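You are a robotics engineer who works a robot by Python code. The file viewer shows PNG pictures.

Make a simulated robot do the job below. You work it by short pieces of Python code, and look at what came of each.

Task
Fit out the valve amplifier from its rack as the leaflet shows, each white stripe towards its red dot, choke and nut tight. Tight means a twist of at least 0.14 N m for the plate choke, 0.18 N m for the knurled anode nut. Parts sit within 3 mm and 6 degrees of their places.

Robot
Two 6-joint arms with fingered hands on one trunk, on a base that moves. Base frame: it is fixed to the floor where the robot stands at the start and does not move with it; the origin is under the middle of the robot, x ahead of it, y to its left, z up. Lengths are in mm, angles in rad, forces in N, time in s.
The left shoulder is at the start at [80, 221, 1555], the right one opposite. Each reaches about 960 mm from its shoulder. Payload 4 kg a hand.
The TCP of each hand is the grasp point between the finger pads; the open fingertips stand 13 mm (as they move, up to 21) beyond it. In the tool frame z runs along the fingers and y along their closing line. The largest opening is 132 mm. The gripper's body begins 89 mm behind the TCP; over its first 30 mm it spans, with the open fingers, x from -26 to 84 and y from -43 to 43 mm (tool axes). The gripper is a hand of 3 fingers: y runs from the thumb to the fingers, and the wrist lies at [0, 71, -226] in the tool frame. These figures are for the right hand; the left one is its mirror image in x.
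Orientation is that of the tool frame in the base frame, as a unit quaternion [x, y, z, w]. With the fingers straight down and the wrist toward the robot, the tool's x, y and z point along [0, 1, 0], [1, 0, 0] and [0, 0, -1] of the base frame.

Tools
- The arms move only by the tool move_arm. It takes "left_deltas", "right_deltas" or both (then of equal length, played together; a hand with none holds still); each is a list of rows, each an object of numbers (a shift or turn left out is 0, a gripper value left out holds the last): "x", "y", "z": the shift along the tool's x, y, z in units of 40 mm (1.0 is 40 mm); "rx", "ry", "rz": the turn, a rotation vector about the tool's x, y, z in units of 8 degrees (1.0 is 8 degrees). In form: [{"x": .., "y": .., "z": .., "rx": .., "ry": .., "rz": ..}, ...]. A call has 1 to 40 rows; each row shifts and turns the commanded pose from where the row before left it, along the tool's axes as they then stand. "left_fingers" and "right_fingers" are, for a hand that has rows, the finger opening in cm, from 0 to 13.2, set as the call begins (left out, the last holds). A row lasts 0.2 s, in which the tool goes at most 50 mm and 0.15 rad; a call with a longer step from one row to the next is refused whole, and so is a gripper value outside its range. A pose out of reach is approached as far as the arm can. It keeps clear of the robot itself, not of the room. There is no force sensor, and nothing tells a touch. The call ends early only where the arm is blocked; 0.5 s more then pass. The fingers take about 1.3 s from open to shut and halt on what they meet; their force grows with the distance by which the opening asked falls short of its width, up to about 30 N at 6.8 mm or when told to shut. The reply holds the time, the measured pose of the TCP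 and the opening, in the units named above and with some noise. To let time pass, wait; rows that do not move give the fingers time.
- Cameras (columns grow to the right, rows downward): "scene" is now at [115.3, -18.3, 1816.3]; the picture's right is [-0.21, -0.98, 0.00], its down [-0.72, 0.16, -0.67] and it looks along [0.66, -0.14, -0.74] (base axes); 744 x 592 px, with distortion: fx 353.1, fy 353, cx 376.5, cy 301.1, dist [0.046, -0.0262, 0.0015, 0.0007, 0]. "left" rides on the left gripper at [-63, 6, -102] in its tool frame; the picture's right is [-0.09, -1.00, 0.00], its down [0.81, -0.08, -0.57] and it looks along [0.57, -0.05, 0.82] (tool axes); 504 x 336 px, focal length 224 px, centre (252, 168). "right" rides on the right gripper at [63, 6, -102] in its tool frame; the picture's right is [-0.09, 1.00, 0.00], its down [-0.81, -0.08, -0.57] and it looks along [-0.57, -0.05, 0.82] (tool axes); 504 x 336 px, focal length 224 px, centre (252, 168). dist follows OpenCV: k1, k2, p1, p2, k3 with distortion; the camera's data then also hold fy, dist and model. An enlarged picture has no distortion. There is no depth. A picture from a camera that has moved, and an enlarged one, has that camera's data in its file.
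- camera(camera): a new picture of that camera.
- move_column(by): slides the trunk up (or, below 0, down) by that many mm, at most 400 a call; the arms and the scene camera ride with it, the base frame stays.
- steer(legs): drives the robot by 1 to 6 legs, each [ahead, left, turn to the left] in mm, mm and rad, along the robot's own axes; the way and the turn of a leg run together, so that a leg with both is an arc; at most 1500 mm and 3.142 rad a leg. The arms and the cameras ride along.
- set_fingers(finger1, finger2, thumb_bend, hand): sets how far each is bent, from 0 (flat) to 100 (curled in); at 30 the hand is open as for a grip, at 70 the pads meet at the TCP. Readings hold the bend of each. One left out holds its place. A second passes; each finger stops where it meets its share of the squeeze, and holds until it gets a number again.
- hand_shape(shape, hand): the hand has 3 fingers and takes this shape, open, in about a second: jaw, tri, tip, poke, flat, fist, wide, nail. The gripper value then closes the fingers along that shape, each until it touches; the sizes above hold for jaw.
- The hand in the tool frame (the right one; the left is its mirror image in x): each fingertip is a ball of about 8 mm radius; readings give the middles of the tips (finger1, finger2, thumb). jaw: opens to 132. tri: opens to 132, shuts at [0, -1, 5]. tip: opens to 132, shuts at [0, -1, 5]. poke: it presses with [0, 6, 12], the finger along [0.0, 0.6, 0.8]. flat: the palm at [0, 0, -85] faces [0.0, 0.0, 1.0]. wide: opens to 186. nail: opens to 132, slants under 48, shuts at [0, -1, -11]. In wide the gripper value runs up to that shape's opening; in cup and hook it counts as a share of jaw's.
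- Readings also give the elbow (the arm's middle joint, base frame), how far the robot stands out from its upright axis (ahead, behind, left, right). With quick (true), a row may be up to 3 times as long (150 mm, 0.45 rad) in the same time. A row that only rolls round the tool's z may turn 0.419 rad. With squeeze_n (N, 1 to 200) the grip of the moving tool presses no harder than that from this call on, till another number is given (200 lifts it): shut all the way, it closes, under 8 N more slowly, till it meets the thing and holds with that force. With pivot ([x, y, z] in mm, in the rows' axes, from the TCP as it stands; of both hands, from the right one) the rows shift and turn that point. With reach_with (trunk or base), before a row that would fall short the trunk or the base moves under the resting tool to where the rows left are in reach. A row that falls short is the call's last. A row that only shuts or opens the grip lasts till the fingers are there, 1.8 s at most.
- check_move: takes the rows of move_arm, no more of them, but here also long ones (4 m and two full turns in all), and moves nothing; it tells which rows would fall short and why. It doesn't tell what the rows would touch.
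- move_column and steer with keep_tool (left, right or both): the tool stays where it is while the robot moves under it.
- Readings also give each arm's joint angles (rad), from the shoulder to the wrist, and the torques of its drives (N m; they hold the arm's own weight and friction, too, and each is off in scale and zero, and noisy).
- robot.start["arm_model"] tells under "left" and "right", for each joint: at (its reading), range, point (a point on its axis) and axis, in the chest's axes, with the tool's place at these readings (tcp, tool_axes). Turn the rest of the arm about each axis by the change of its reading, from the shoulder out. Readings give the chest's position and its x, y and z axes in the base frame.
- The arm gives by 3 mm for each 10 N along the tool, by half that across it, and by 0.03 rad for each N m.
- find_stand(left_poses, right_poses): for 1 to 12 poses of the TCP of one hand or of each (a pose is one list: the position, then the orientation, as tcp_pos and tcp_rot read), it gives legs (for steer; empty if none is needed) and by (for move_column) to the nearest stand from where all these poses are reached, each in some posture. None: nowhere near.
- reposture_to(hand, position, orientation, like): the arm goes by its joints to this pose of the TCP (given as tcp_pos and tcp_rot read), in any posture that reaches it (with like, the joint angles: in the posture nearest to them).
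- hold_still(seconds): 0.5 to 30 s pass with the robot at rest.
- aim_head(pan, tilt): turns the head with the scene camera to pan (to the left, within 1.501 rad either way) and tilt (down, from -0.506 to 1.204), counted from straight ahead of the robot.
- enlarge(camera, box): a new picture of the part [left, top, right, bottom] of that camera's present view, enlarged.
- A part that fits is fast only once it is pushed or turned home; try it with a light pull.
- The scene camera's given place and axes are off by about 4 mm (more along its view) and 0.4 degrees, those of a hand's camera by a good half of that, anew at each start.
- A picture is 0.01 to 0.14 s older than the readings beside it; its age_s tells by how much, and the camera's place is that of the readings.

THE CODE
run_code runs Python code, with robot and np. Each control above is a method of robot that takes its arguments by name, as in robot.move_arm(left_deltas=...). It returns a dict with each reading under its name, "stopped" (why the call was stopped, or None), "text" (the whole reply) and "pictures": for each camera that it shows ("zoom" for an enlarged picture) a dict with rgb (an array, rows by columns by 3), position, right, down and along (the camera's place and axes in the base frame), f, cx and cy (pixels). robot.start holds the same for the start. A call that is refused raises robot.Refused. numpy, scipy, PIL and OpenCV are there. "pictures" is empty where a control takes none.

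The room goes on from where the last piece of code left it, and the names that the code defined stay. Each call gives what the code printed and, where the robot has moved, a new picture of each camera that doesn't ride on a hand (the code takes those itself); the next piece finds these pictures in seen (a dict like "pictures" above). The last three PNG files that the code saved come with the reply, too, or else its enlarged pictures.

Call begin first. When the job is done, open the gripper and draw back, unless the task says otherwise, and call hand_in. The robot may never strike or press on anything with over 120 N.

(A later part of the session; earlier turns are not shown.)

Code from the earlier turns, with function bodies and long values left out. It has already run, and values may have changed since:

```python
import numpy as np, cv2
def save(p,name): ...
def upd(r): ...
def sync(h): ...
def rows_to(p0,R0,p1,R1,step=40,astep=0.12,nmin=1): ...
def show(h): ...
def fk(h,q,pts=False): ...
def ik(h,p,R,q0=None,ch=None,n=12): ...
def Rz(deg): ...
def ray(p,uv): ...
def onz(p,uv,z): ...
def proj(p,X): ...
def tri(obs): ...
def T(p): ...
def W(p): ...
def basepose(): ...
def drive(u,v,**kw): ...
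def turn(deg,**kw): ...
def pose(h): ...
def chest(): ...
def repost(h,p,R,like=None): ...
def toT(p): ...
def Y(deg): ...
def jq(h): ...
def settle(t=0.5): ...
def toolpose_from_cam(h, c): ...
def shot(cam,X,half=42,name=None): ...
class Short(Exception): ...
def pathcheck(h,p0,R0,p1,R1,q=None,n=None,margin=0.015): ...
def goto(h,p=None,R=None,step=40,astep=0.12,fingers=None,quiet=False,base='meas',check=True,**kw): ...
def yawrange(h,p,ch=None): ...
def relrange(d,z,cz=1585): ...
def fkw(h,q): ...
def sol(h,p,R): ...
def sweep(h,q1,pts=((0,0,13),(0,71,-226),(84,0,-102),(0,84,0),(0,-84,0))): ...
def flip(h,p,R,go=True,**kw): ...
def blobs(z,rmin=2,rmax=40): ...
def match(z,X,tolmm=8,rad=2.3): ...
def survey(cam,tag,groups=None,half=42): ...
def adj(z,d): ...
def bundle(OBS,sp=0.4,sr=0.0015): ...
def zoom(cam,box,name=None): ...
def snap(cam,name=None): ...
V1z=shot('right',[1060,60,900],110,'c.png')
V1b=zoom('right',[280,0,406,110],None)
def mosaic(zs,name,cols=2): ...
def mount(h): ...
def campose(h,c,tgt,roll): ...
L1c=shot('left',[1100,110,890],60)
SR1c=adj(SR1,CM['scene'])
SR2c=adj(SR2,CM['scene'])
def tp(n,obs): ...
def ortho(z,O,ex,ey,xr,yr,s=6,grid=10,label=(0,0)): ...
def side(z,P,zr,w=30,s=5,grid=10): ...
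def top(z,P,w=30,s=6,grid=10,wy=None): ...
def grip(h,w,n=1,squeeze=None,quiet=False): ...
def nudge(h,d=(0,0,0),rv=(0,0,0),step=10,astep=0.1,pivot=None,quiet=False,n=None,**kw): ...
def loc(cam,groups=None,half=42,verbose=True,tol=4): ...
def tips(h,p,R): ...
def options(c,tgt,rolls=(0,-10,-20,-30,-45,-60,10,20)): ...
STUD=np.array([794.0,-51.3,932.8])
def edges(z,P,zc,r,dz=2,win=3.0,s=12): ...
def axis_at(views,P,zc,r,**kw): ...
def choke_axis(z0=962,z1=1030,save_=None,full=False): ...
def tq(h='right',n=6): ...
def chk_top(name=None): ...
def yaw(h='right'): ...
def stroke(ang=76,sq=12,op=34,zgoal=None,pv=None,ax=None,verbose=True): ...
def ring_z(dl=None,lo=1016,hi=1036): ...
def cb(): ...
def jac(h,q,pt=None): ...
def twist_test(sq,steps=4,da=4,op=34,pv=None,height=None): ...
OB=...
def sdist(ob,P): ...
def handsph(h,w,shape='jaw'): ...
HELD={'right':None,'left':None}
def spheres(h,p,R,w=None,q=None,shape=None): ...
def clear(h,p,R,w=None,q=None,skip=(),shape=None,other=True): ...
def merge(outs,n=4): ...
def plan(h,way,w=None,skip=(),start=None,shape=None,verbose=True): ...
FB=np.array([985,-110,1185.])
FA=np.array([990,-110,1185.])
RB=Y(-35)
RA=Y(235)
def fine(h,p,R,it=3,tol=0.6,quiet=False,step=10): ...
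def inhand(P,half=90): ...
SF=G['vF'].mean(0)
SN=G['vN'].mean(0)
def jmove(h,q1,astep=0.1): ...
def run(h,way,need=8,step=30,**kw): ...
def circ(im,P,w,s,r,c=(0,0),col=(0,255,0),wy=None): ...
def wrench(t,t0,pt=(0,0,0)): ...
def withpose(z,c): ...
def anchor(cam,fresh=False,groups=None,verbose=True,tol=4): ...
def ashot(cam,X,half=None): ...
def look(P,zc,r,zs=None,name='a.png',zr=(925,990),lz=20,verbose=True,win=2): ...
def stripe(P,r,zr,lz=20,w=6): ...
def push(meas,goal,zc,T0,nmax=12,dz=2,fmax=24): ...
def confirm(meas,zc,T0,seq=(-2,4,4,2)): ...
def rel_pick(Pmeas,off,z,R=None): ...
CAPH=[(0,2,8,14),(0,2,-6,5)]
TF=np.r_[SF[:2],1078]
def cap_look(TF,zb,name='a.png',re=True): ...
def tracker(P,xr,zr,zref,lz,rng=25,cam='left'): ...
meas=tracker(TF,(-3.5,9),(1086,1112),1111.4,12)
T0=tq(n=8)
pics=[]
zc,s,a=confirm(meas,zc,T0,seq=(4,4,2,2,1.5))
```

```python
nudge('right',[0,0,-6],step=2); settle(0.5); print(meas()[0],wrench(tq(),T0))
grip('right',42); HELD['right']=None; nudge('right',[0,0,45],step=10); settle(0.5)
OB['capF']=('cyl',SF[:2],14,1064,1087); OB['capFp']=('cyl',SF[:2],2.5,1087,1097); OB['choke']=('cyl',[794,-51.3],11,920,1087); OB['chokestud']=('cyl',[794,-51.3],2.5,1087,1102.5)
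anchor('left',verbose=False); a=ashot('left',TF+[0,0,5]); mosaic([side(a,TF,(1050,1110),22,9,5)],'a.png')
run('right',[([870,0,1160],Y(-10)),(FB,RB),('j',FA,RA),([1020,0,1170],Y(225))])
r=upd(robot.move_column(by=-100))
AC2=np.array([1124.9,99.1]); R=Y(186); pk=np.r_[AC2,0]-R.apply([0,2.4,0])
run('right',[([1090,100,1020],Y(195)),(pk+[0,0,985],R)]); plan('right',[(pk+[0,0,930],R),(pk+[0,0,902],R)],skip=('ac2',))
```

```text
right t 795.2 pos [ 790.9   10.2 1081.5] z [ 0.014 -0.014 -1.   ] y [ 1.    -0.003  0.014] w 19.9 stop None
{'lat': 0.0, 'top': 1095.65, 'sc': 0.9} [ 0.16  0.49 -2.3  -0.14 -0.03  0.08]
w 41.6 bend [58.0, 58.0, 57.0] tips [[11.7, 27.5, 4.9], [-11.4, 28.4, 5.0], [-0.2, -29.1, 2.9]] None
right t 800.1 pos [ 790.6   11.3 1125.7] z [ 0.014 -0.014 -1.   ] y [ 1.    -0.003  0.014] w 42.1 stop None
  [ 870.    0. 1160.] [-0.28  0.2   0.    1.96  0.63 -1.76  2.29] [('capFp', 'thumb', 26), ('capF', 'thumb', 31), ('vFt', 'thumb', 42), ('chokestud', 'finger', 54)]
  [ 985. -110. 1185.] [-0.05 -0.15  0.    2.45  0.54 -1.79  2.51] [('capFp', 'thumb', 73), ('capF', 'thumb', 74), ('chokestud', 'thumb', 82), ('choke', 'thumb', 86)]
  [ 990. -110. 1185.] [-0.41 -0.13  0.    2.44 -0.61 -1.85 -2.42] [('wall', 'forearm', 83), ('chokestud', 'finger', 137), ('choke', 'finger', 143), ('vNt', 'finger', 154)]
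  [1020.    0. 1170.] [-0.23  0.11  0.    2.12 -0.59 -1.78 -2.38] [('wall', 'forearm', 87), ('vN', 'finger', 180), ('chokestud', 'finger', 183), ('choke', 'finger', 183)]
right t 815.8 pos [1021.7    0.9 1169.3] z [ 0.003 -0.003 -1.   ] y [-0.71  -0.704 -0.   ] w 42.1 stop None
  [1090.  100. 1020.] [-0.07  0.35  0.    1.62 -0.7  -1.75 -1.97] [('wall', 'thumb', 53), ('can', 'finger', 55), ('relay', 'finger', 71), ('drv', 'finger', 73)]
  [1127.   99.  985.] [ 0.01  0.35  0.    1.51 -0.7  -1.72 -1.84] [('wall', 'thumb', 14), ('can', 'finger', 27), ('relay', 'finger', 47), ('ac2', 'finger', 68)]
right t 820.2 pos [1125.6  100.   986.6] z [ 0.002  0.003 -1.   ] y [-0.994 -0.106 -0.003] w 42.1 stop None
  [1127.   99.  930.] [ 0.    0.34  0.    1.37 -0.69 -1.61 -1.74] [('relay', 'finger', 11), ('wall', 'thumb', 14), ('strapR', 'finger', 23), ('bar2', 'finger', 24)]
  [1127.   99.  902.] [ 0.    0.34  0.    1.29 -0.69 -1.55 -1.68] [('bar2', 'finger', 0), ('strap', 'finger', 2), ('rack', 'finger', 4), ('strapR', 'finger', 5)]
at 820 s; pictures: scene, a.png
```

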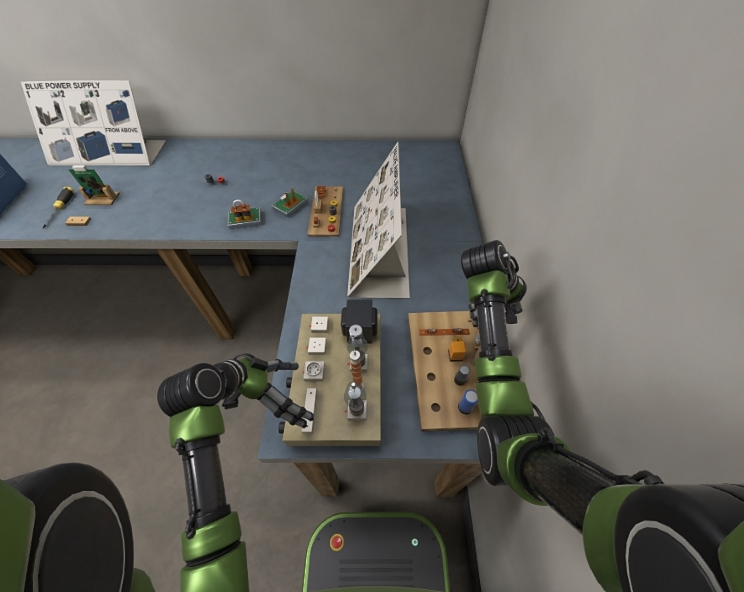

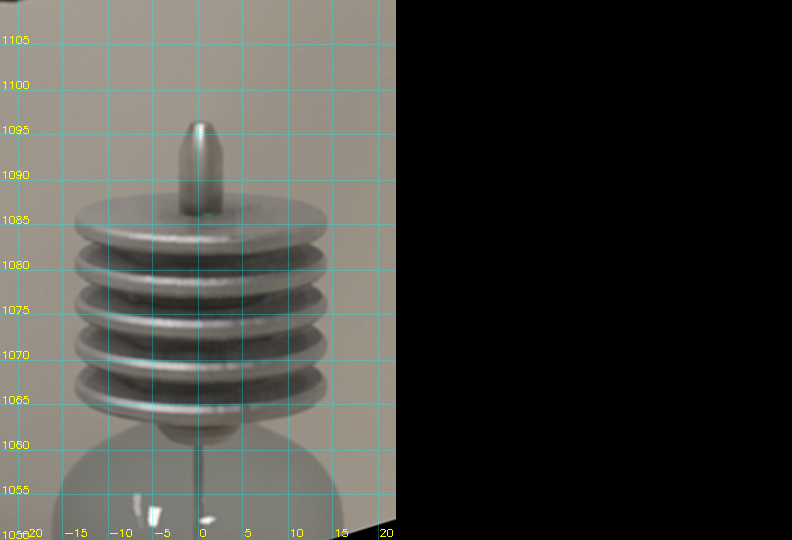

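```python
grip('right',39)
for y in (174,178,182):
    R=Y(y); pk=np.r_[AC2,0]-R.apply([0,2.4,0]); q=sol('right',pk+[0,0,903.5],R)
    print(y,q.round(2),merge([clear('right',pk+[0,0,903.5],R,39,q,('ac2',))],8))
R=Y(178); pk=np.r_[AC2,0]-R.apply([0,2.4,0])
run('right',[(pk+[0,0,935],R,15)],skip=('ac2',),need=5); fine('right',pk+[0,0,925],R); a=shot('right',np.r_[AC2,900],60)
mosaic([top(a,np.r_[AC2,904],30,8,5),snap('right')],'a.png')
```

```text
w 37.9 bend [58.0, 58.0, 58.0] tips [[12.6, 26.5, 5.8], [-12.5, 26.7, 6.3], [-0.2, -27.9, 4.0]] None
174 [ 0.    0.38  0.    1.23 -0.7  -1.67 -1.51] [('strap', 'finger', 2), ('strapR', 'finger', 5), ('rack', 'finger', 6), ('bar2', 'finger', 6), ('nut', 'finger', 7), ('relay', 'finger', 14), ('can', 'cam', 14), ('wall', 'thumb', 15)]
178 [ 0.    0.37  0.    1.25 -0.7  -1.63 -1.57] [('strap', 'finger', 2), ('bar2', 'finger', 4), ('strapR', 'finger', 5), ('rack', 'finger', 6), ('nut', 'finger', 8), ('relay', 'finger', 11), ('can', 'cam', 14), ('wall', 'thumb', 15)]
182 [ 0.    0.35  0.    1.27 -0.7  -1.59 -1.63] [('bar2', 'finger', 2), ('strap', 'finger', 2), ('strapR', 'finger', 5), ('rack', 'finger', 6), ('relay', 'finger', 8), ('nut', 'finger', 8), ('can', 'cam', 14), ('wall', 'thumb', 15)]
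  [1127.   99.  935.] [ 0.    0.36  0.    1.34 -0.7  -1.7  -1.63] [('wall', 'thumb', 15), ('relay', 'finger', 17), ('can', 'finger', 28), ('strapR', 'finger', 29)]
right t 822.3 pos [1126.6   97.9  934.9] z [-0.006 -0.    -1.   ] y [-0.999  0.039  0.006] w 38.1 stop None
right t 825.6 pos [1127.9   98.5  924.9] z [ 0.006 -0.005 -1.   ] y [-0.999  0.033 -0.006] w 38.1 stop None
at 826 s; pictures: scene, a.png
```

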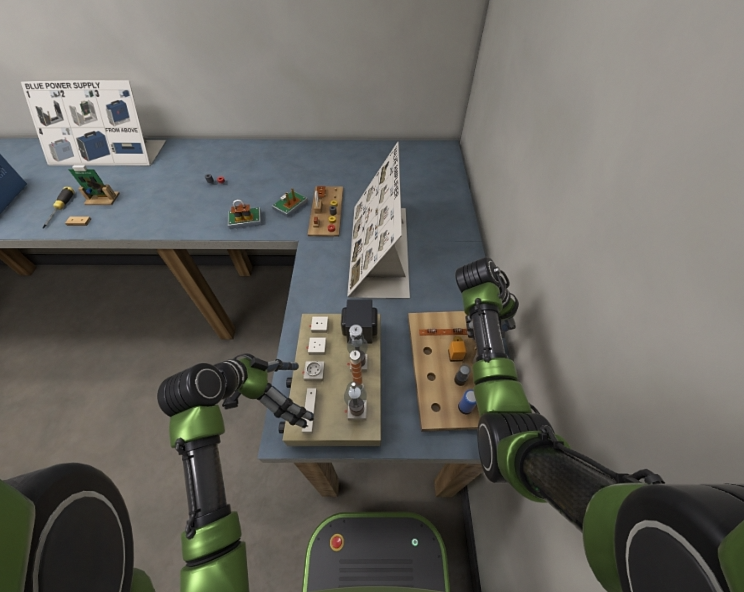

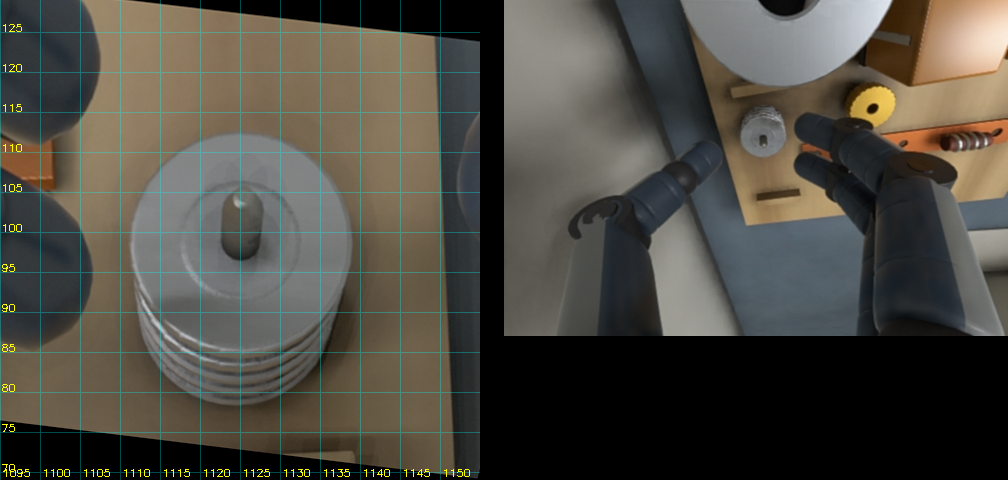

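```python
rel_pick(np.array([1125.1,98.8]),2.4,903.3)
h0=inhand([0,2,5]); grip('right',0,squeeze=14); settle(0.5); h1=inhand([0,2,5])
nudge('right',[0,0,10],step=3,quiet=True); nudge('right',[0,0,25],step=8); settle(0.5); h2=inhand([0,2,5])
mosaic([h0,h1,h2,snap('right')],'a.png')
```

```text
right t 828.0 pos [1128.1   99.   903.9] z [ 0.006 -0.005 -1.   ] y [-0.999  0.033 -0.006] w 38.1 stop None
w 23.0 bend [65.0, 65.0, 62.0] tips [[12.4, 17.2, 5.3], [-11.8, 16.5, 5.3], [0.0, -19.6, 3.6]] None
right t 832.5 pos [1127.   100.1  938.5] z [ 0.006 -0.005 -1.   ] y [-0.999  0.031 -0.006] w 22.7 stop None
at 833 s; pictures: scene, a.png
```

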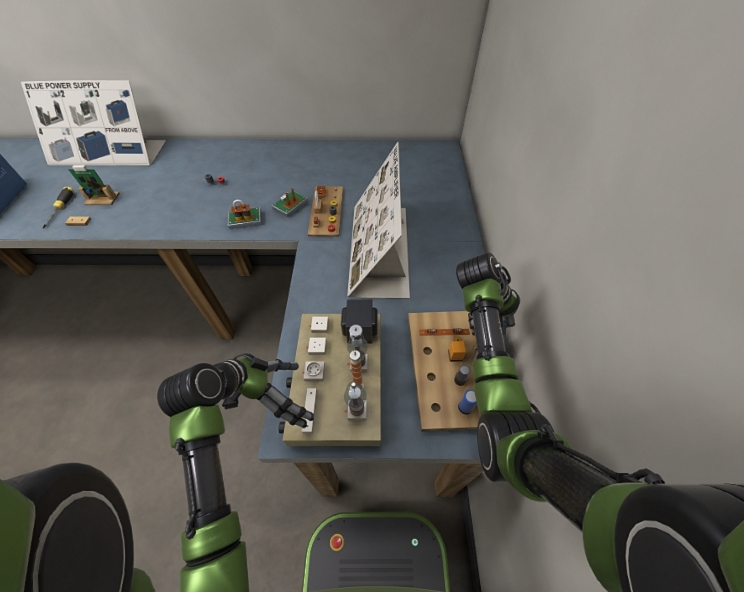

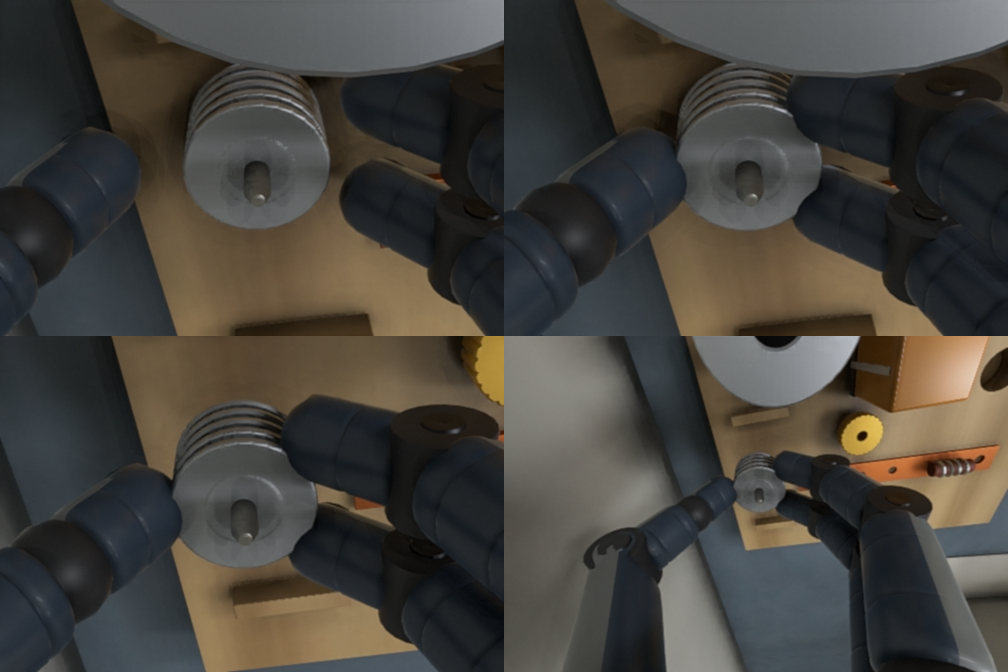

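```python
HELD['right']=CAPH; OB.pop('ac2')
run('right',[([1115,110,1000],Y(190)),([1020,0,1070],Y(225))])
r=upd(robot.move_column(by=100))
RP=Y(22); pl=SN*[1,1,0]-RP.apply([0,1.5,0])
run('right',[(FA,RA),('j',FB,RB),([880,-110,1150],Y(-10)),(pl+[0,0,1125],Y(15)),(pl+[0,0,1113],RP)],step=25)
fine('right',pl+[0,0,1113],RP); print(jq('right'))
anchor('left',True); anchor('scene')
TN=np.r_[SN[:2],1078]
a,b,c=cap_look(TN,1093,re=False)
print('valve',edges(a,TN,1069,4.5,win=2)[:2],edges(b,TN,1062,4.5,win=2), edges(c,TN,1062,4.5,win=3))
print('cap',edges(a,TN,1093.5,14,dz=0.7)[:2],'pin',edges(a,TN,1117,2.5,dz=1.5)[:2])
```

```text
[1115.  110. 1000.] [-0.02  0.38  0.    1.52 -0.7  -1.72 -1.89] [('wall', 'thumb', 23), ('relay', 'finger', 29), ('can', 'finger', 31), ('bar2', 'held', 41)]
  [1020.    0. 1070.] [-0.23  0.1   0.    2.12 -0.59 -1.77 -2.37] [('can', 'held', 36), ('wall', 'thumb', 41), ('relay', 'finger', 61), ('drv', 'finger', 67)]
right t 836.0 pos [1021.1    1.7 1069.2] z [ 0.002  0.006 -1.   ] y [-0.714 -0.701 -0.005] w 22.7 stop None
  [ 990. -110. 1185.] [-0.41 -0.13  0.    2.44 -0.61 -1.85 -2.42] [('wall', 'forearm', 82), ('vN', 'finger', 183), ('drv', 'held', 185), ('choke', 'finger', 188)]
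  [ 985. -110. 1185.] [-0.05 -0.15  0.    2.45  0.54 -1.79  2.51] [('wall', 'forearm', 82), ('chokestud', 'finger', 140), ('choke', 'finger', 146), ('capF', 'held', 153)]
  [ 880. -110. 1150.] [-0.35 -0.08  0.    2.26  0.6  -1.75  2.35] [('vNt', 'thumb', 83), ('wall', 'forearm', 85), ('chokestud', 'thumb', 86), ('vN', 'thumb', 87)]
  [ 793. -112. 1125.] [-0.55  0.06  0.    2.03  0.68 -1.79  2.12] [('vNt', 'held', 25), ('chokestud', 'finger', 38), ('choke', 'finger', 39), ('vN', 'held', 43)]
  [ 793. -112. 1113.] [-0.54  0.07  0.    1.98  0.72 -1.83  2.01] [('vNt', 'held', 13), ('choke', 'finger', 30), ('vN', 'held', 31), ('chokestud', 'finger', 33)]
right t 854.8 pos [ 792.2 -111.3 1113.3] z [-0.004  0.    -1.   ] y [ 0.929  0.37  -0.004] w 22.0 stop None
right t 858.1 pos [ 793.4 -112.8 1111.9] z [-0.004  0.    -1.   ] y [ 0.925  0.38  -0.004] w 22.0 stop None
[-0.552, 0.052, 0.0, 2.007, 0.717, -1.833, 2.012]
left holes {'relay': 3, 'drv': 3} err [0.08 0.19] d [ 0.838  -0.5482  0.5612  0.0012 -0.0006  0.0001]
scene holes {'cap': 2, 'relay': 3, 'drv': 4, 'coil': 3} err [0.13 0.36] d [ 0.0259  0.0006 -0.0799  0.0002  0.     -0.0002]
valve (np.float64(-0.6654636821966708), np.float64(9.08716853100819)) (np.float64(-1.16916453469074), np.float64(9.240025513199667), array([0.98742235, 0.15810472, 0.        ])) (np.float64(1.8528491352589938), np.float64(8.49598400773511), array([-0.94266282, -0.33374663,  0.        ]))
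cap (np.float64(1.0533582495292624), np.float64(27.822377131424794)) pin (np.float64(-2.0203652231862756), np.float64(5.624247471937757))
at 858 s; pictures: scene, a.png
```

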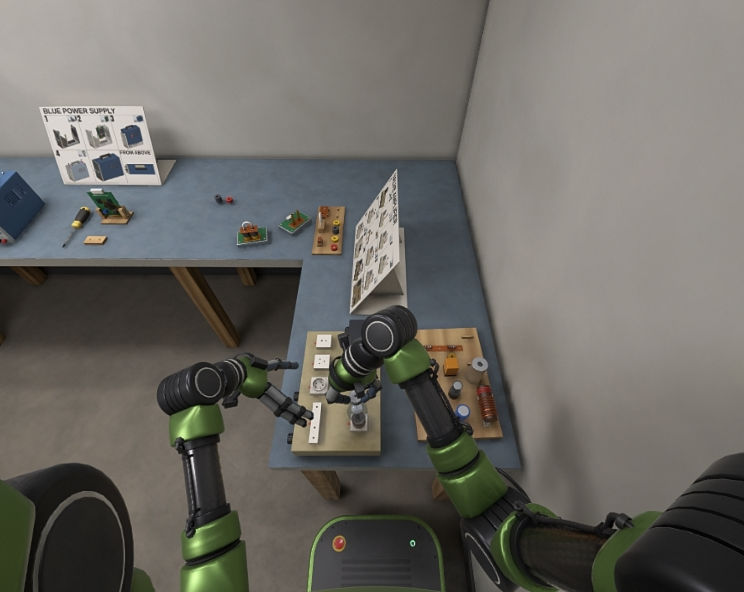

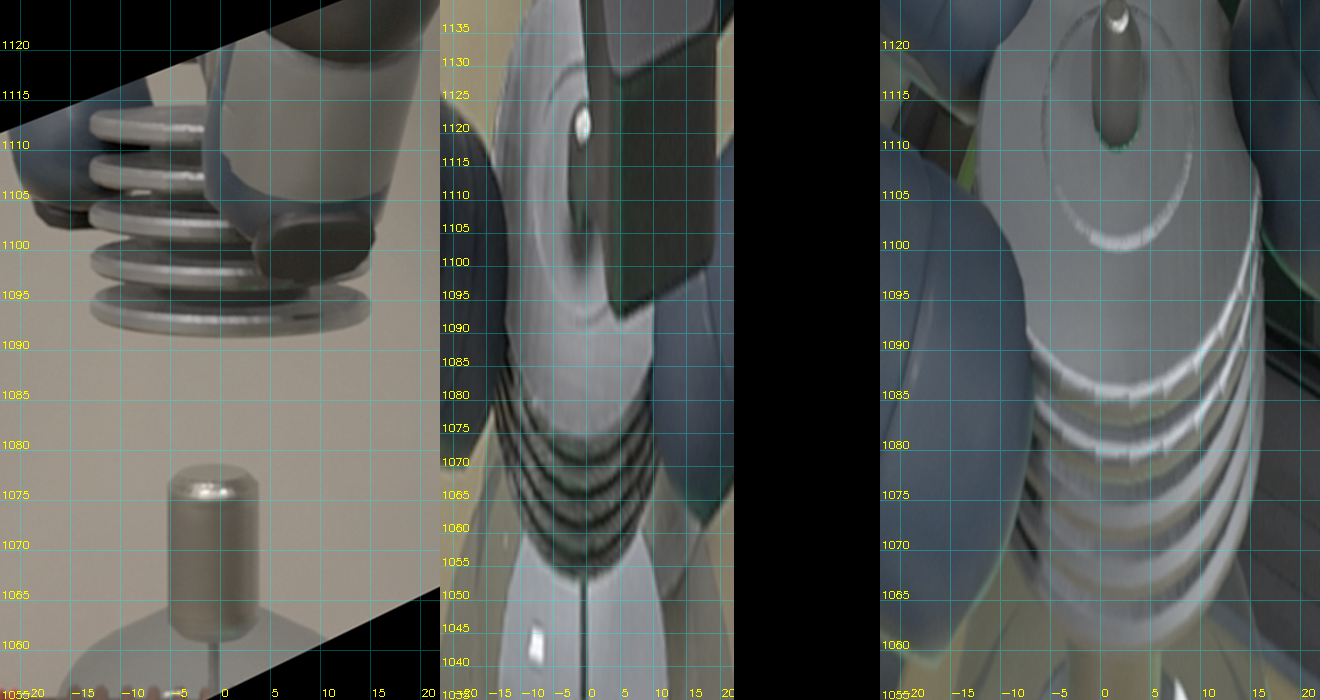

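```python
nudge('right',[0,1.7,-12.5],step=5); settle(1.0)
a,b,c=cap_look(TN,1081)
print('valve',edges(a,TN,1069,4.5,win=2)[:2])
print('cap',edges(a,TN,1081.5,14,dz=0.7)[:2])
```

```text
right t 859.0 pos [ 792.6 -111.9 1101.3] z [-0.004  0.    -1.   ] y [ 0.925  0.38  -0.004] w 22.0 stop None
valve (np.float64(-0.6868626535909506), np.float64(9.095775479500132))
cap (np.float64(-0.16926407768760754), np.float64(27.938762646688627))
at 860 s; pictures: scene, a.png
```

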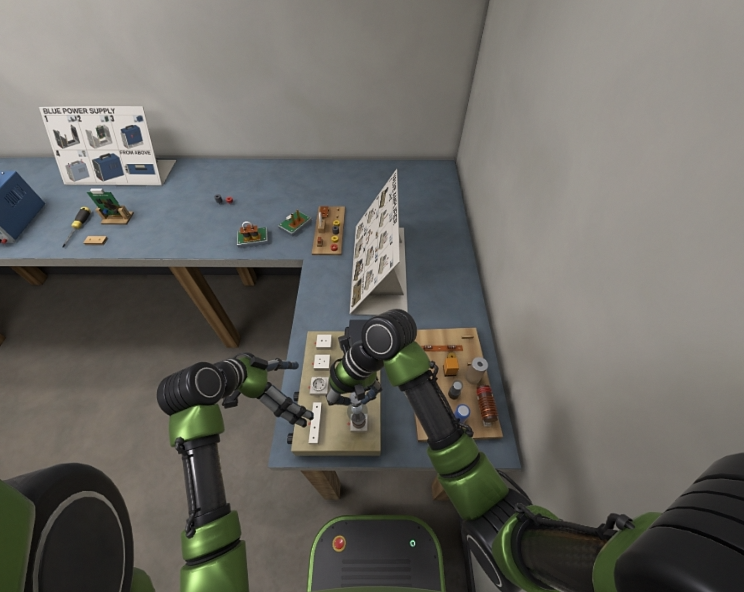

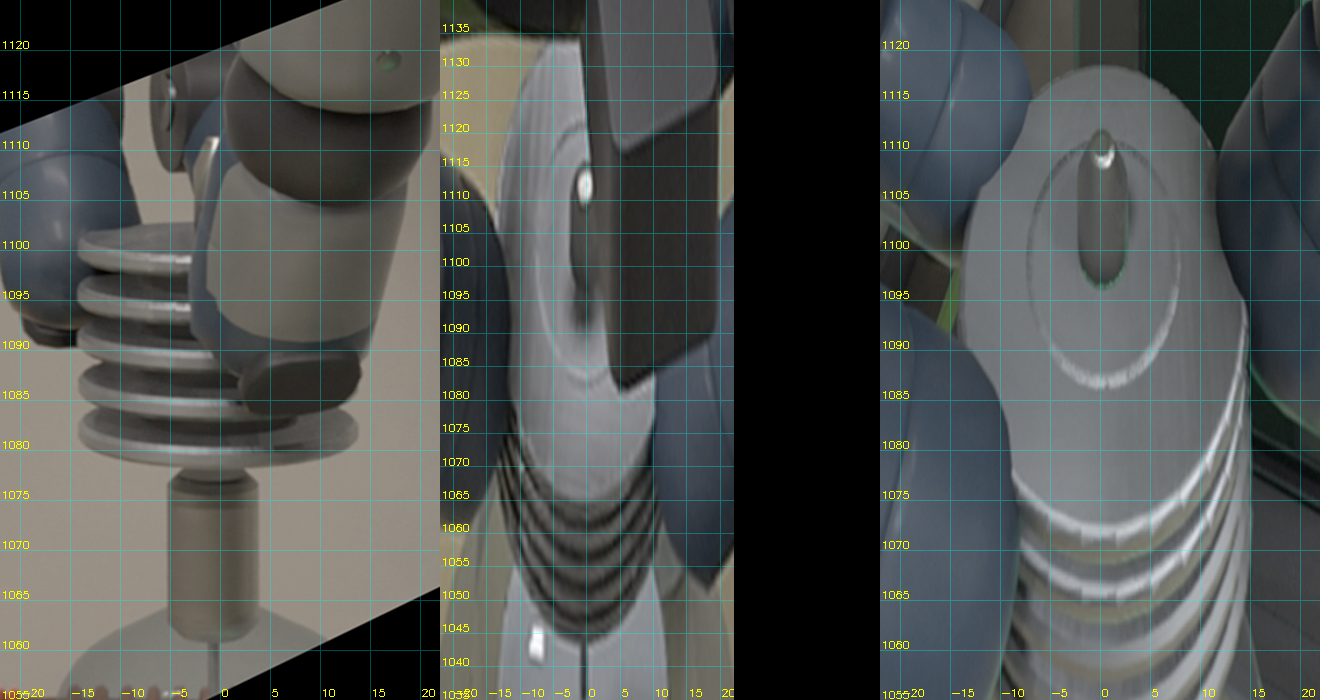

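```python
meas=tracker(TN,(-17,2),(1077,1104),1111.2,5)
nudge('right',[-0.2,0.4,-1.5]); settle(0.8); s,a=meas(); T0=tq(n=8); zc=s['top']; print(s)
zc,s,a=push(meas,1094,zc,T0,nmax=10,dz=2,fmax=5)
mosaic([side(a,TN,(1050,1110),22,9,5)],'a.png')
```

```text
right t 860.7 pos [ 793.4 -110.6 1098.8] z [-0.004  0.    -1.   ] y [ 0.925  0.38  -0.004] w 22.0 stop None
{'lat': -1.25, 'top': 1109.33, 'sc': 0.99}
1107.33 {'lat': -0.25, 'top': 1107.7, 'sc': 0.98} [ 0.53 -0.6   0.52  0.15  0.09 -0.08] [ 794.4 -110.3 1097.6]
1105.33 {'lat': -0.5, 'top': 1105.95, 'sc': 0.97} [-0.28 -0.32  0.68  0.12 -0.11 -0.  ] [ 793.7 -112.2 1096.1]
1103.33 {'lat': 0.38, 'top': 1103.33, 'sc': 0.95} [ 1.84 -1.27  0.18  0.28  0.35 -0.09] [ 793.7 -112.1 1092.2]
1101.33 {'lat': 0.25, 'top': 1101.45, 'sc': 0.94} [ 0.88 -0.24  0.53  0.1   0.18 -0.02] [ 792.2 -112.4 1091.5]
1099.33 {'lat': 0.0, 'top': 1099.08, 'sc': 0.92} [ 0.36  0.5   0.16 -0.07  0.08  0.03] [ 792.5 -112.3 1089.3]
1097.33 {'lat': -0.5, 'top': 1096.7, 'sc': 0.93} [ 1.49 -1.03  0.34  0.28  0.29 -0.09] [ 793.6 -111.6 1086.3]
1095.33 {'lat': -0.62, 'top': 1096.45, 'sc': 0.94} [ 0.23 -0.83 -2.85  0.3   0.02 -0.07] [ 792.7 -111.8 1086.8]
1093.33 {'lat': -1.25, 'top': 1096.33, 'sc': 0.93} [-0.24  0.23 -5.48 -0.01  0.04  0.03] [ 793.1 -111.5 1085.4]
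at 887 s; pictures: scene, a.png
```

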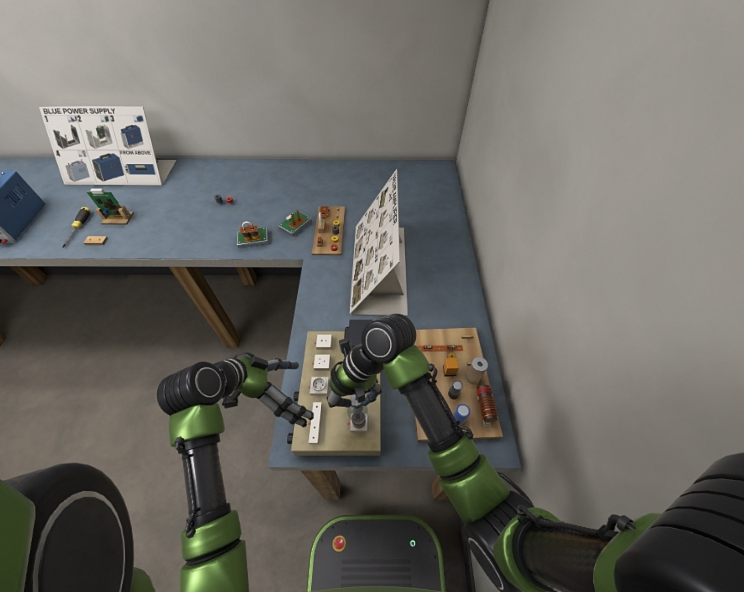

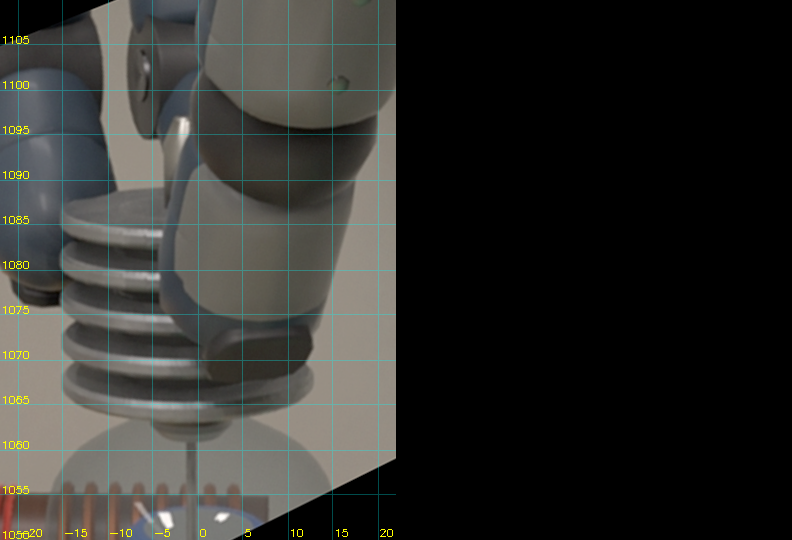

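```python
nudge('right',[0,0,2.5],quiet=True); grip('right',42); HELD['right']=None; nudge('right',[0,0,45],step=10); settle(0.5)
OB['capN']=('cyl',SN[:2],14,1064,1087); OB['capNp']=('cyl',SN[:2],2.5,1087,1097)
anchor('left',verbose=False); a=ashot('left',TN+[0,0,5]); mosaic([side(a,TN,(1050,1110),22,9,5)],'a.png')
run('right',[([880,-90,1160],Y(-5)),([980,90,1100],Y(-30)),([985,110,1000],Y(-40))]); settle(1.0)
ST1=shot('right',[1029,124,887],125); ST1a=shot('right',[990,123,887],62); ST1b=shot('right',[1065,125,887],62); ST1n=shot('right',[1060,91,893],42)
mosaic([ST1,ST1a,ST1b,ST1n],'b.png')
```

```text
w 43.1 bend [58.0, 57.0, 57.0] tips [[12.3, 29.2, 5.5], [-12.1, 28.6, 5.6], [0.1, -29.6, 3.7]] None
right t 889.9 pos [ 794.  -110.2 1131.1] z [-0.004  0.    -1.   ] y [ 0.925  0.38  -0.004] w 43.8 stop None
  [ 880.  -90. 1160.] [-0.32 -0.    0.    2.22  0.66 -1.83  2.28] [('capNp', 'thumb', 28), ('capN', 'thumb', 36), ('vNt', 'thumb', 46), ('chokestud', 'finger', 47)]
  [ 980.   90. 1100.] [-0.03  0.26  0.    1.68  0.58 -1.54  2.23] [('chokestud', 'thumb', 72), ('choke', 'thumb', 76), ('capN', 'thumb', 78), ('capNp', 'thumb', 79)]
  [ 985.  110. 1000.] [-0.03  0.26  0.    1.4   0.54 -1.2   2.23] [('relay', 'finger', 58), ('can', 'finger', 82), ('drv', 'finger', 85), ('strapR', 'finger', 89)]
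right t 896.1 pos [986.8 109.4 999.6] z [ 0.002 -0.003 -1.   ] y [ 0.769 -0.639  0.004] w 43.8 stop None
at 897 s; pictures: scene, a.png, b.png
```

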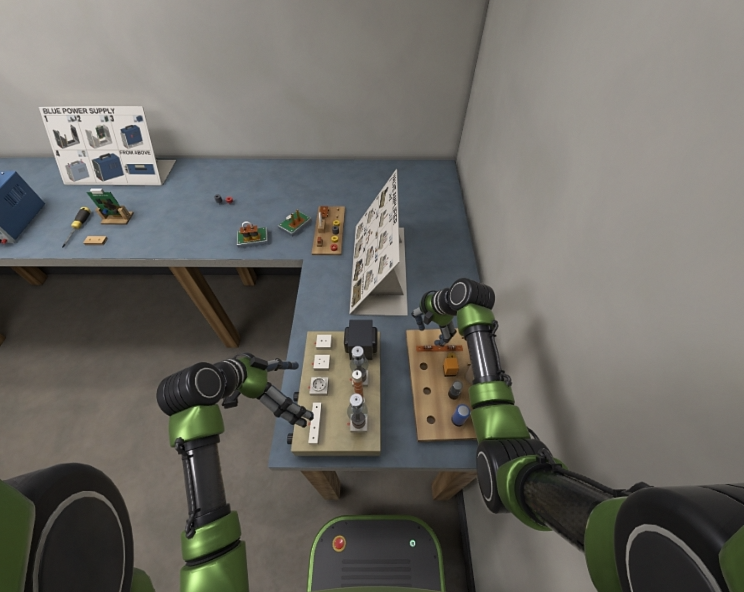

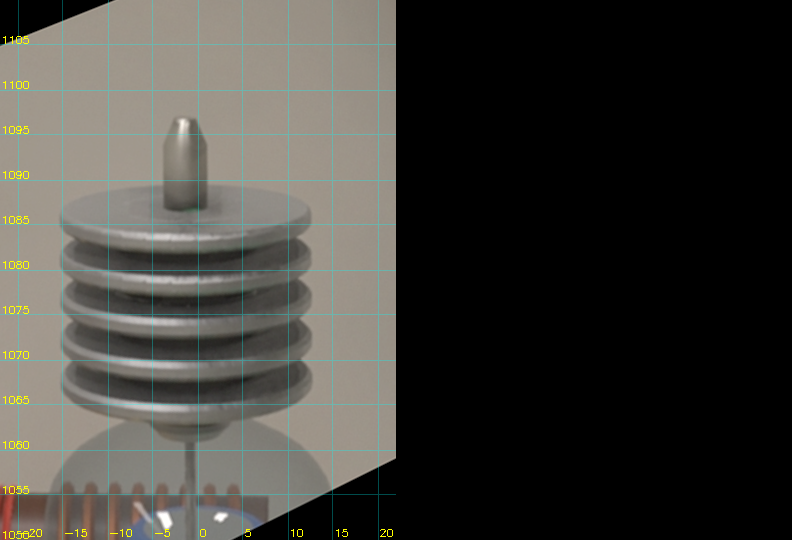

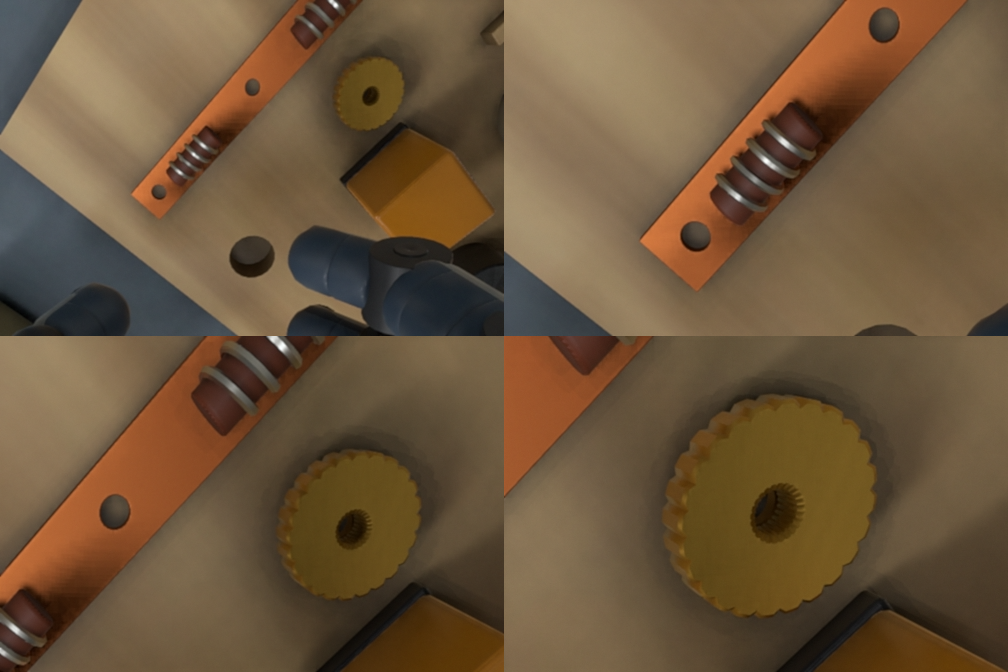

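```python
tp('hole W',[(ST1a,(696-504,236)),(V1z,(83,101)),(SR2c,(206,134)),(L1c,(458,393-336))])
tp('hole C',[(ST1a,(883-504,25)),(V1z,(180,70)),(SR2c,(300,133)),(L1c,(366,451-336))])
tp('corner',[(ST1a,(697-504,291)),(V1z,(76,119)),(SR2c,(190,148)),(L1c,(459,370-336))])
tp('nut',[(ST1n,(779-504,513-336)),(V1b,(130,267)),(SR1c,(358,172)),(L1c,(257,145))])
mosaic([top(ST1a,[1000,123,886],48,8,5,wy=25),side(L1c,[968.6,122.9],(875,905),25,12,5),side(L1c,[1060,91],(875,910),25,12,5),top(ST1n,[1060,91,899],20,10,5)],'a.png',cols=2)
cp,cR=chest()
for du,dv,dz in [(-120,0,0),(-150,0,0),(-180,0,0),(-150,0,-50),(-180,0,-50),(-180,20,-50)]:
    print(du,dv,dz,[q.round(2).tolist() for q in ik('right',[1028.8,124.4,886],Y(-88.7),ch=(cp+[du,dv,dz],cR)) if q[5]<0])
```

```text
hole W [968.5 122.9 886.1] [0.73, 0.23, 0.65, 0.7]
hole C [1028.7  124.5  885.5] [0.72, 0.3, 0.38, 0.9]
corner [958.7 113.9 884.2] [1.12, 2.19, 0.87, 1.77]
nut [1059.9   90.5  898.6] [1.2, 0.69, 0.87, 1.21]
-120 0 0 [[0.2, 0.33, 0.0, 0.96, 0.24, -0.62, 2.77]]
-150 0 0 [[0.26, 0.35, 0.0, 0.92, 0.31, -0.62, 2.67]]
-180 0 0 [[0.32, 0.38, 0.0, 0.87, 0.37, -0.63, 2.57]]
-150 0 -50 [[0.26, 0.3, 0.0, 1.16, 0.25, -0.8, 2.75]]
-180 0 -50 [[0.32, 0.32, 0.0, 1.12, 0.3, -0.8, 2.66]]
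-180 20 -50 [[0.34, 0.26, 0.0, 1.21, 0.31, -0.83, 2.66]]
at 897 s; pictures: a.png
```

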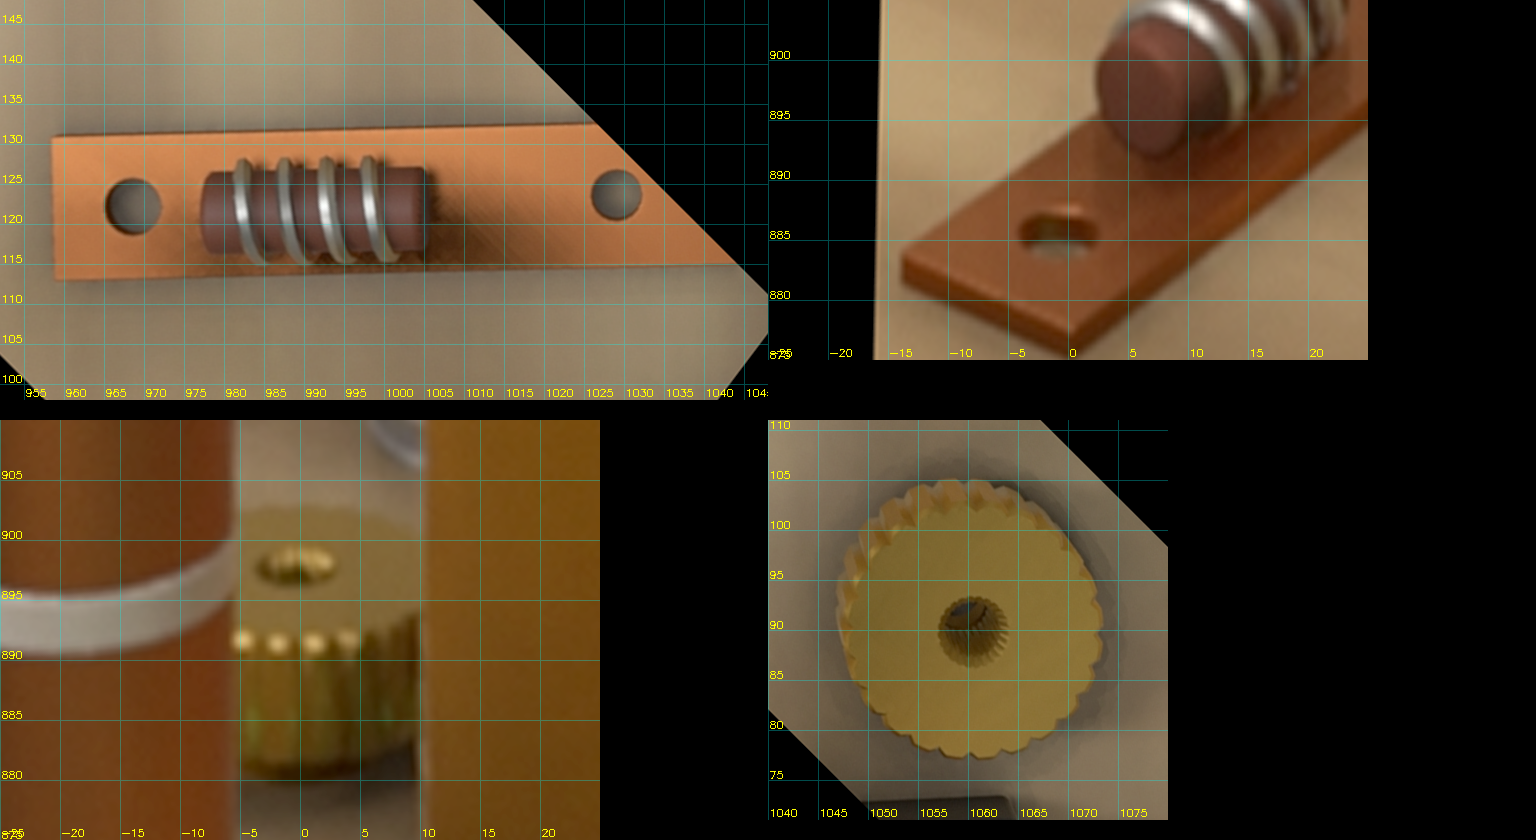

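```python
mosaic([side(L1c,[978.5,123.1],(878,905),20,14,5),top(ST1a,[991.5,123.4,892],20,10,5,wy=19)],'a.png')
run('right',[([1000,60,1160],Y(-30))])
r=drive(660,-494); show('right'); show('left'); print(chest()[0])
```

```text
[1000.   60. 1160.] [ 0.01  0.25  0.    1.9   0.6  -1.72  2.31] [('relay', 'finger', 68), ('wall', 'wrist', 81), ('can', 'finger', 83), ('drv', 'finger', 88)]
right t 898.7 pos [ 999.7   59.7 1161.5] z [-0.006  0.005 -1.   ] y [ 0.863 -0.505 -0.008] w 43.8 stop None
base [ 664.7 -489.2   90.6] None
right t 900.9 pos [ 821.7   59.5 1162.2] z [-0.002  0.003 -1.   ] y [ 0.865 -0.502 -0.004] w 43.8 stop None
left t 900.9 pos [ 491.2  -94.2 1099. ] z [ 0.687  0.034 -0.726] y [ 0.327 -0.906  0.267] w 131.9 stop None
[ 660.21079473 -487.5033195  1585.4       ]
at 901 s; pictures: scene, a.png
```

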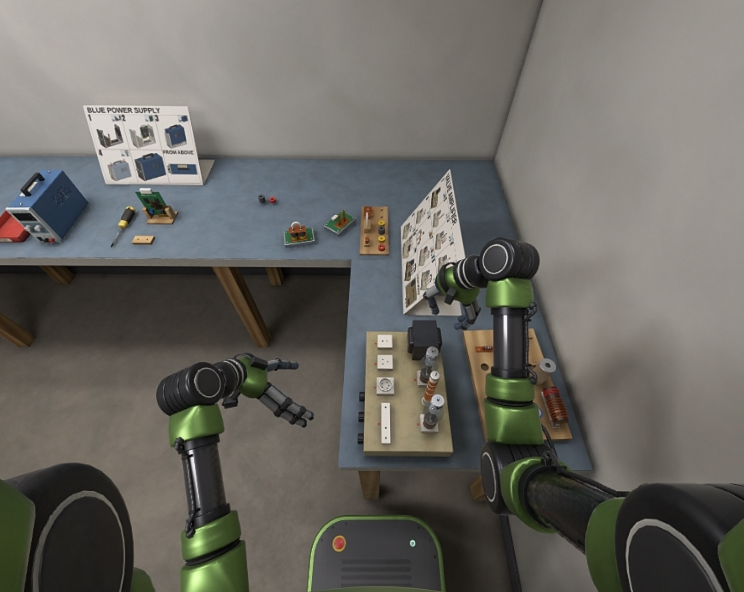

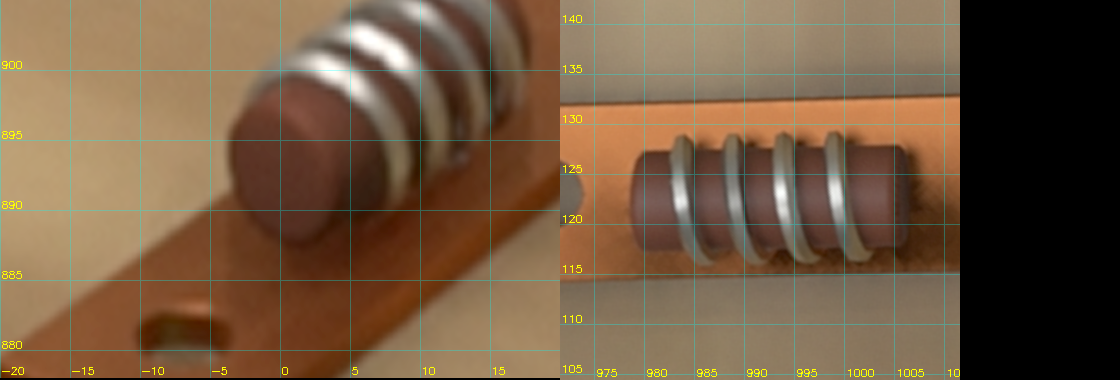

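```python
RS=np.array([992.6,123.5]); R=Y(-88.6); grip('right',27)
OB['strapR']=('box',[1051,117,884],[1080,133,900])
run('right',[([930,90,1130],Y(-55)),(np.r_[RS,1000],Y(-80)),(np.r_[RS,930],R)]); plan('right',[(np.r_[RS,899],R)],skip=('strap',))
fine('right',np.r_[RS,920],R); print(jq('right'))
a=shot('right',np.r_[RS+[8,0],888],90); b=shot('right',[1040,124.5,886],90)
mosaic([top(a,np.r_[RS,893.3],30,8,5,wy=20),top(a,[998,123.5,886],45,8,5,wy=20),snap('right')],'a.png')
```

```text
w 26.7 bend [62.0, 62.0, 62.0] tips [[12.1, 21.1, 4.8], [-11.8, 21.0, 5.3], [0.0, -21.6, 3.9]] None
  [ 930.   90. 1130.] [ 0.21  0.25  0.    1.8   0.48 -1.53  2.44] [('capF', 'finger', 71), ('capFp', 'finger', 72), ('vFt', 'finger', 84), ('vF', 'finger', 90)]
  [ 993.  124. 1000.] [ 0.27  0.27  0.    1.39  0.32 -1.03  2.63] [('relay', 'finger', 64), ('leaflet', 'thumb', 80), ('nut', 'finger', 94), ('can', 'finger', 95)]
  [993. 124. 930.] [ 0.25  0.28  0.    1.16  0.24 -0.78  2.77] [('relay', 'finger', 21), ('strap', 'finger', 30), ('rack', 'finger', 32), ('nut', 'finger', 40)]
right t 906.7 pos [992.7 125.1 930.1] z [-0.     0.002 -1.   ] y [ 0.026 -1.    -0.002] w 27.0 stop None
  [993. 124. 899.] [ 0.24  0.32  0.    1.02  0.27 -0.67  2.73] [('rack', 'finger', 1), ('relay', 'finger', 15), ('nut', 'finger', 32), ('table', 'finger', 34)]
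right t 910.3 pos [993.6 125.  920.2] z [-0.     0.002 -1.   ] y [ 0.026 -1.    -0.002] w 27.0 stop None
[0.244, 0.279, 0.0, 1.145, 0.248, -0.754, 2.756]
at 910 s; pictures: scene, a.png
```

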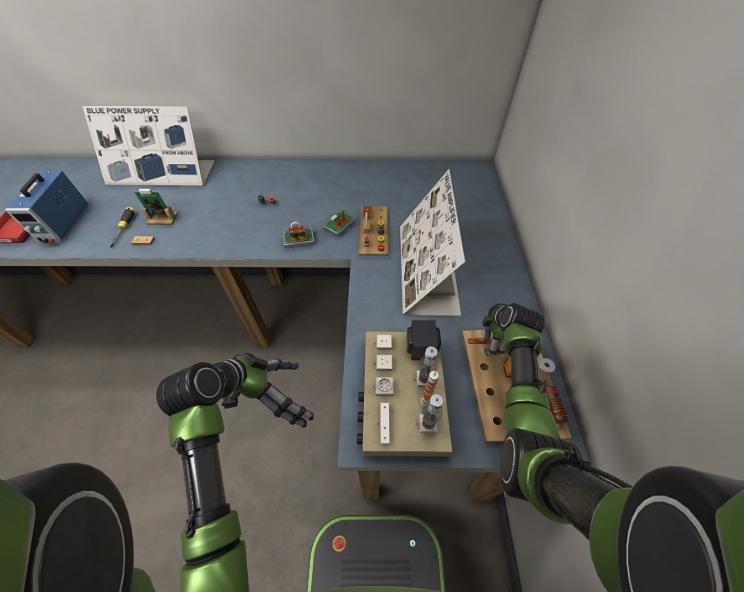

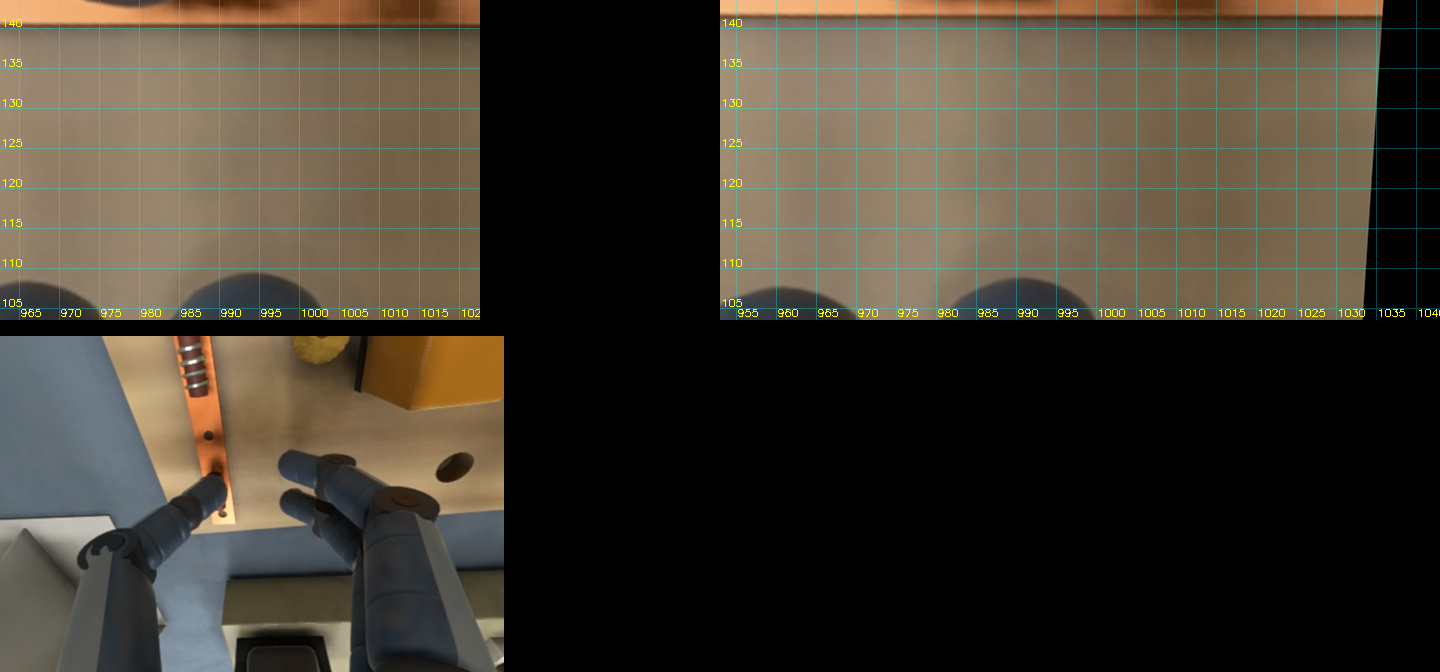

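```python
c=snap('right'); 
print('nut',onz(c,(320,2),898).round(1),'choke hole',onz(c,(455,467-336),884).round(1),'strap C',onz(c,(209,436-336),886).round(1),'relay corner',onz(c,(358,391-336),884).round(1))
d=loc('scene'); S1=shot('scene',[1020,40,884],90); save(S1,'a.png')
print(onz(SR2c,(142,48),884),onz(SR2c,(472,37),884))
mosaic([top(c,[1020,110,886],90,4,10,wy=90),top(S1,[1020,110,886],90,4,10,wy=90)],'b.png')
```

```text
nut [1056.9   91.2  898. ] choke hole [981.2  -9.5 884. ] strap C [1013.1  150.4  886. ] relay corner [1031.9   64.4  884. ]
scene holes {'cap': 2, 'relay': 3, 'drv': 4, 'coil': 3} err [0.14 0.52] d [-0.0085  0.0238 -0.3367  0.0004  0.0002  0.0003]
[930.96440208 188.58968268 884.        ] [1150.87527939  197.89058969  884.        ]
at 910 s; pictures: a.png, b.png
```

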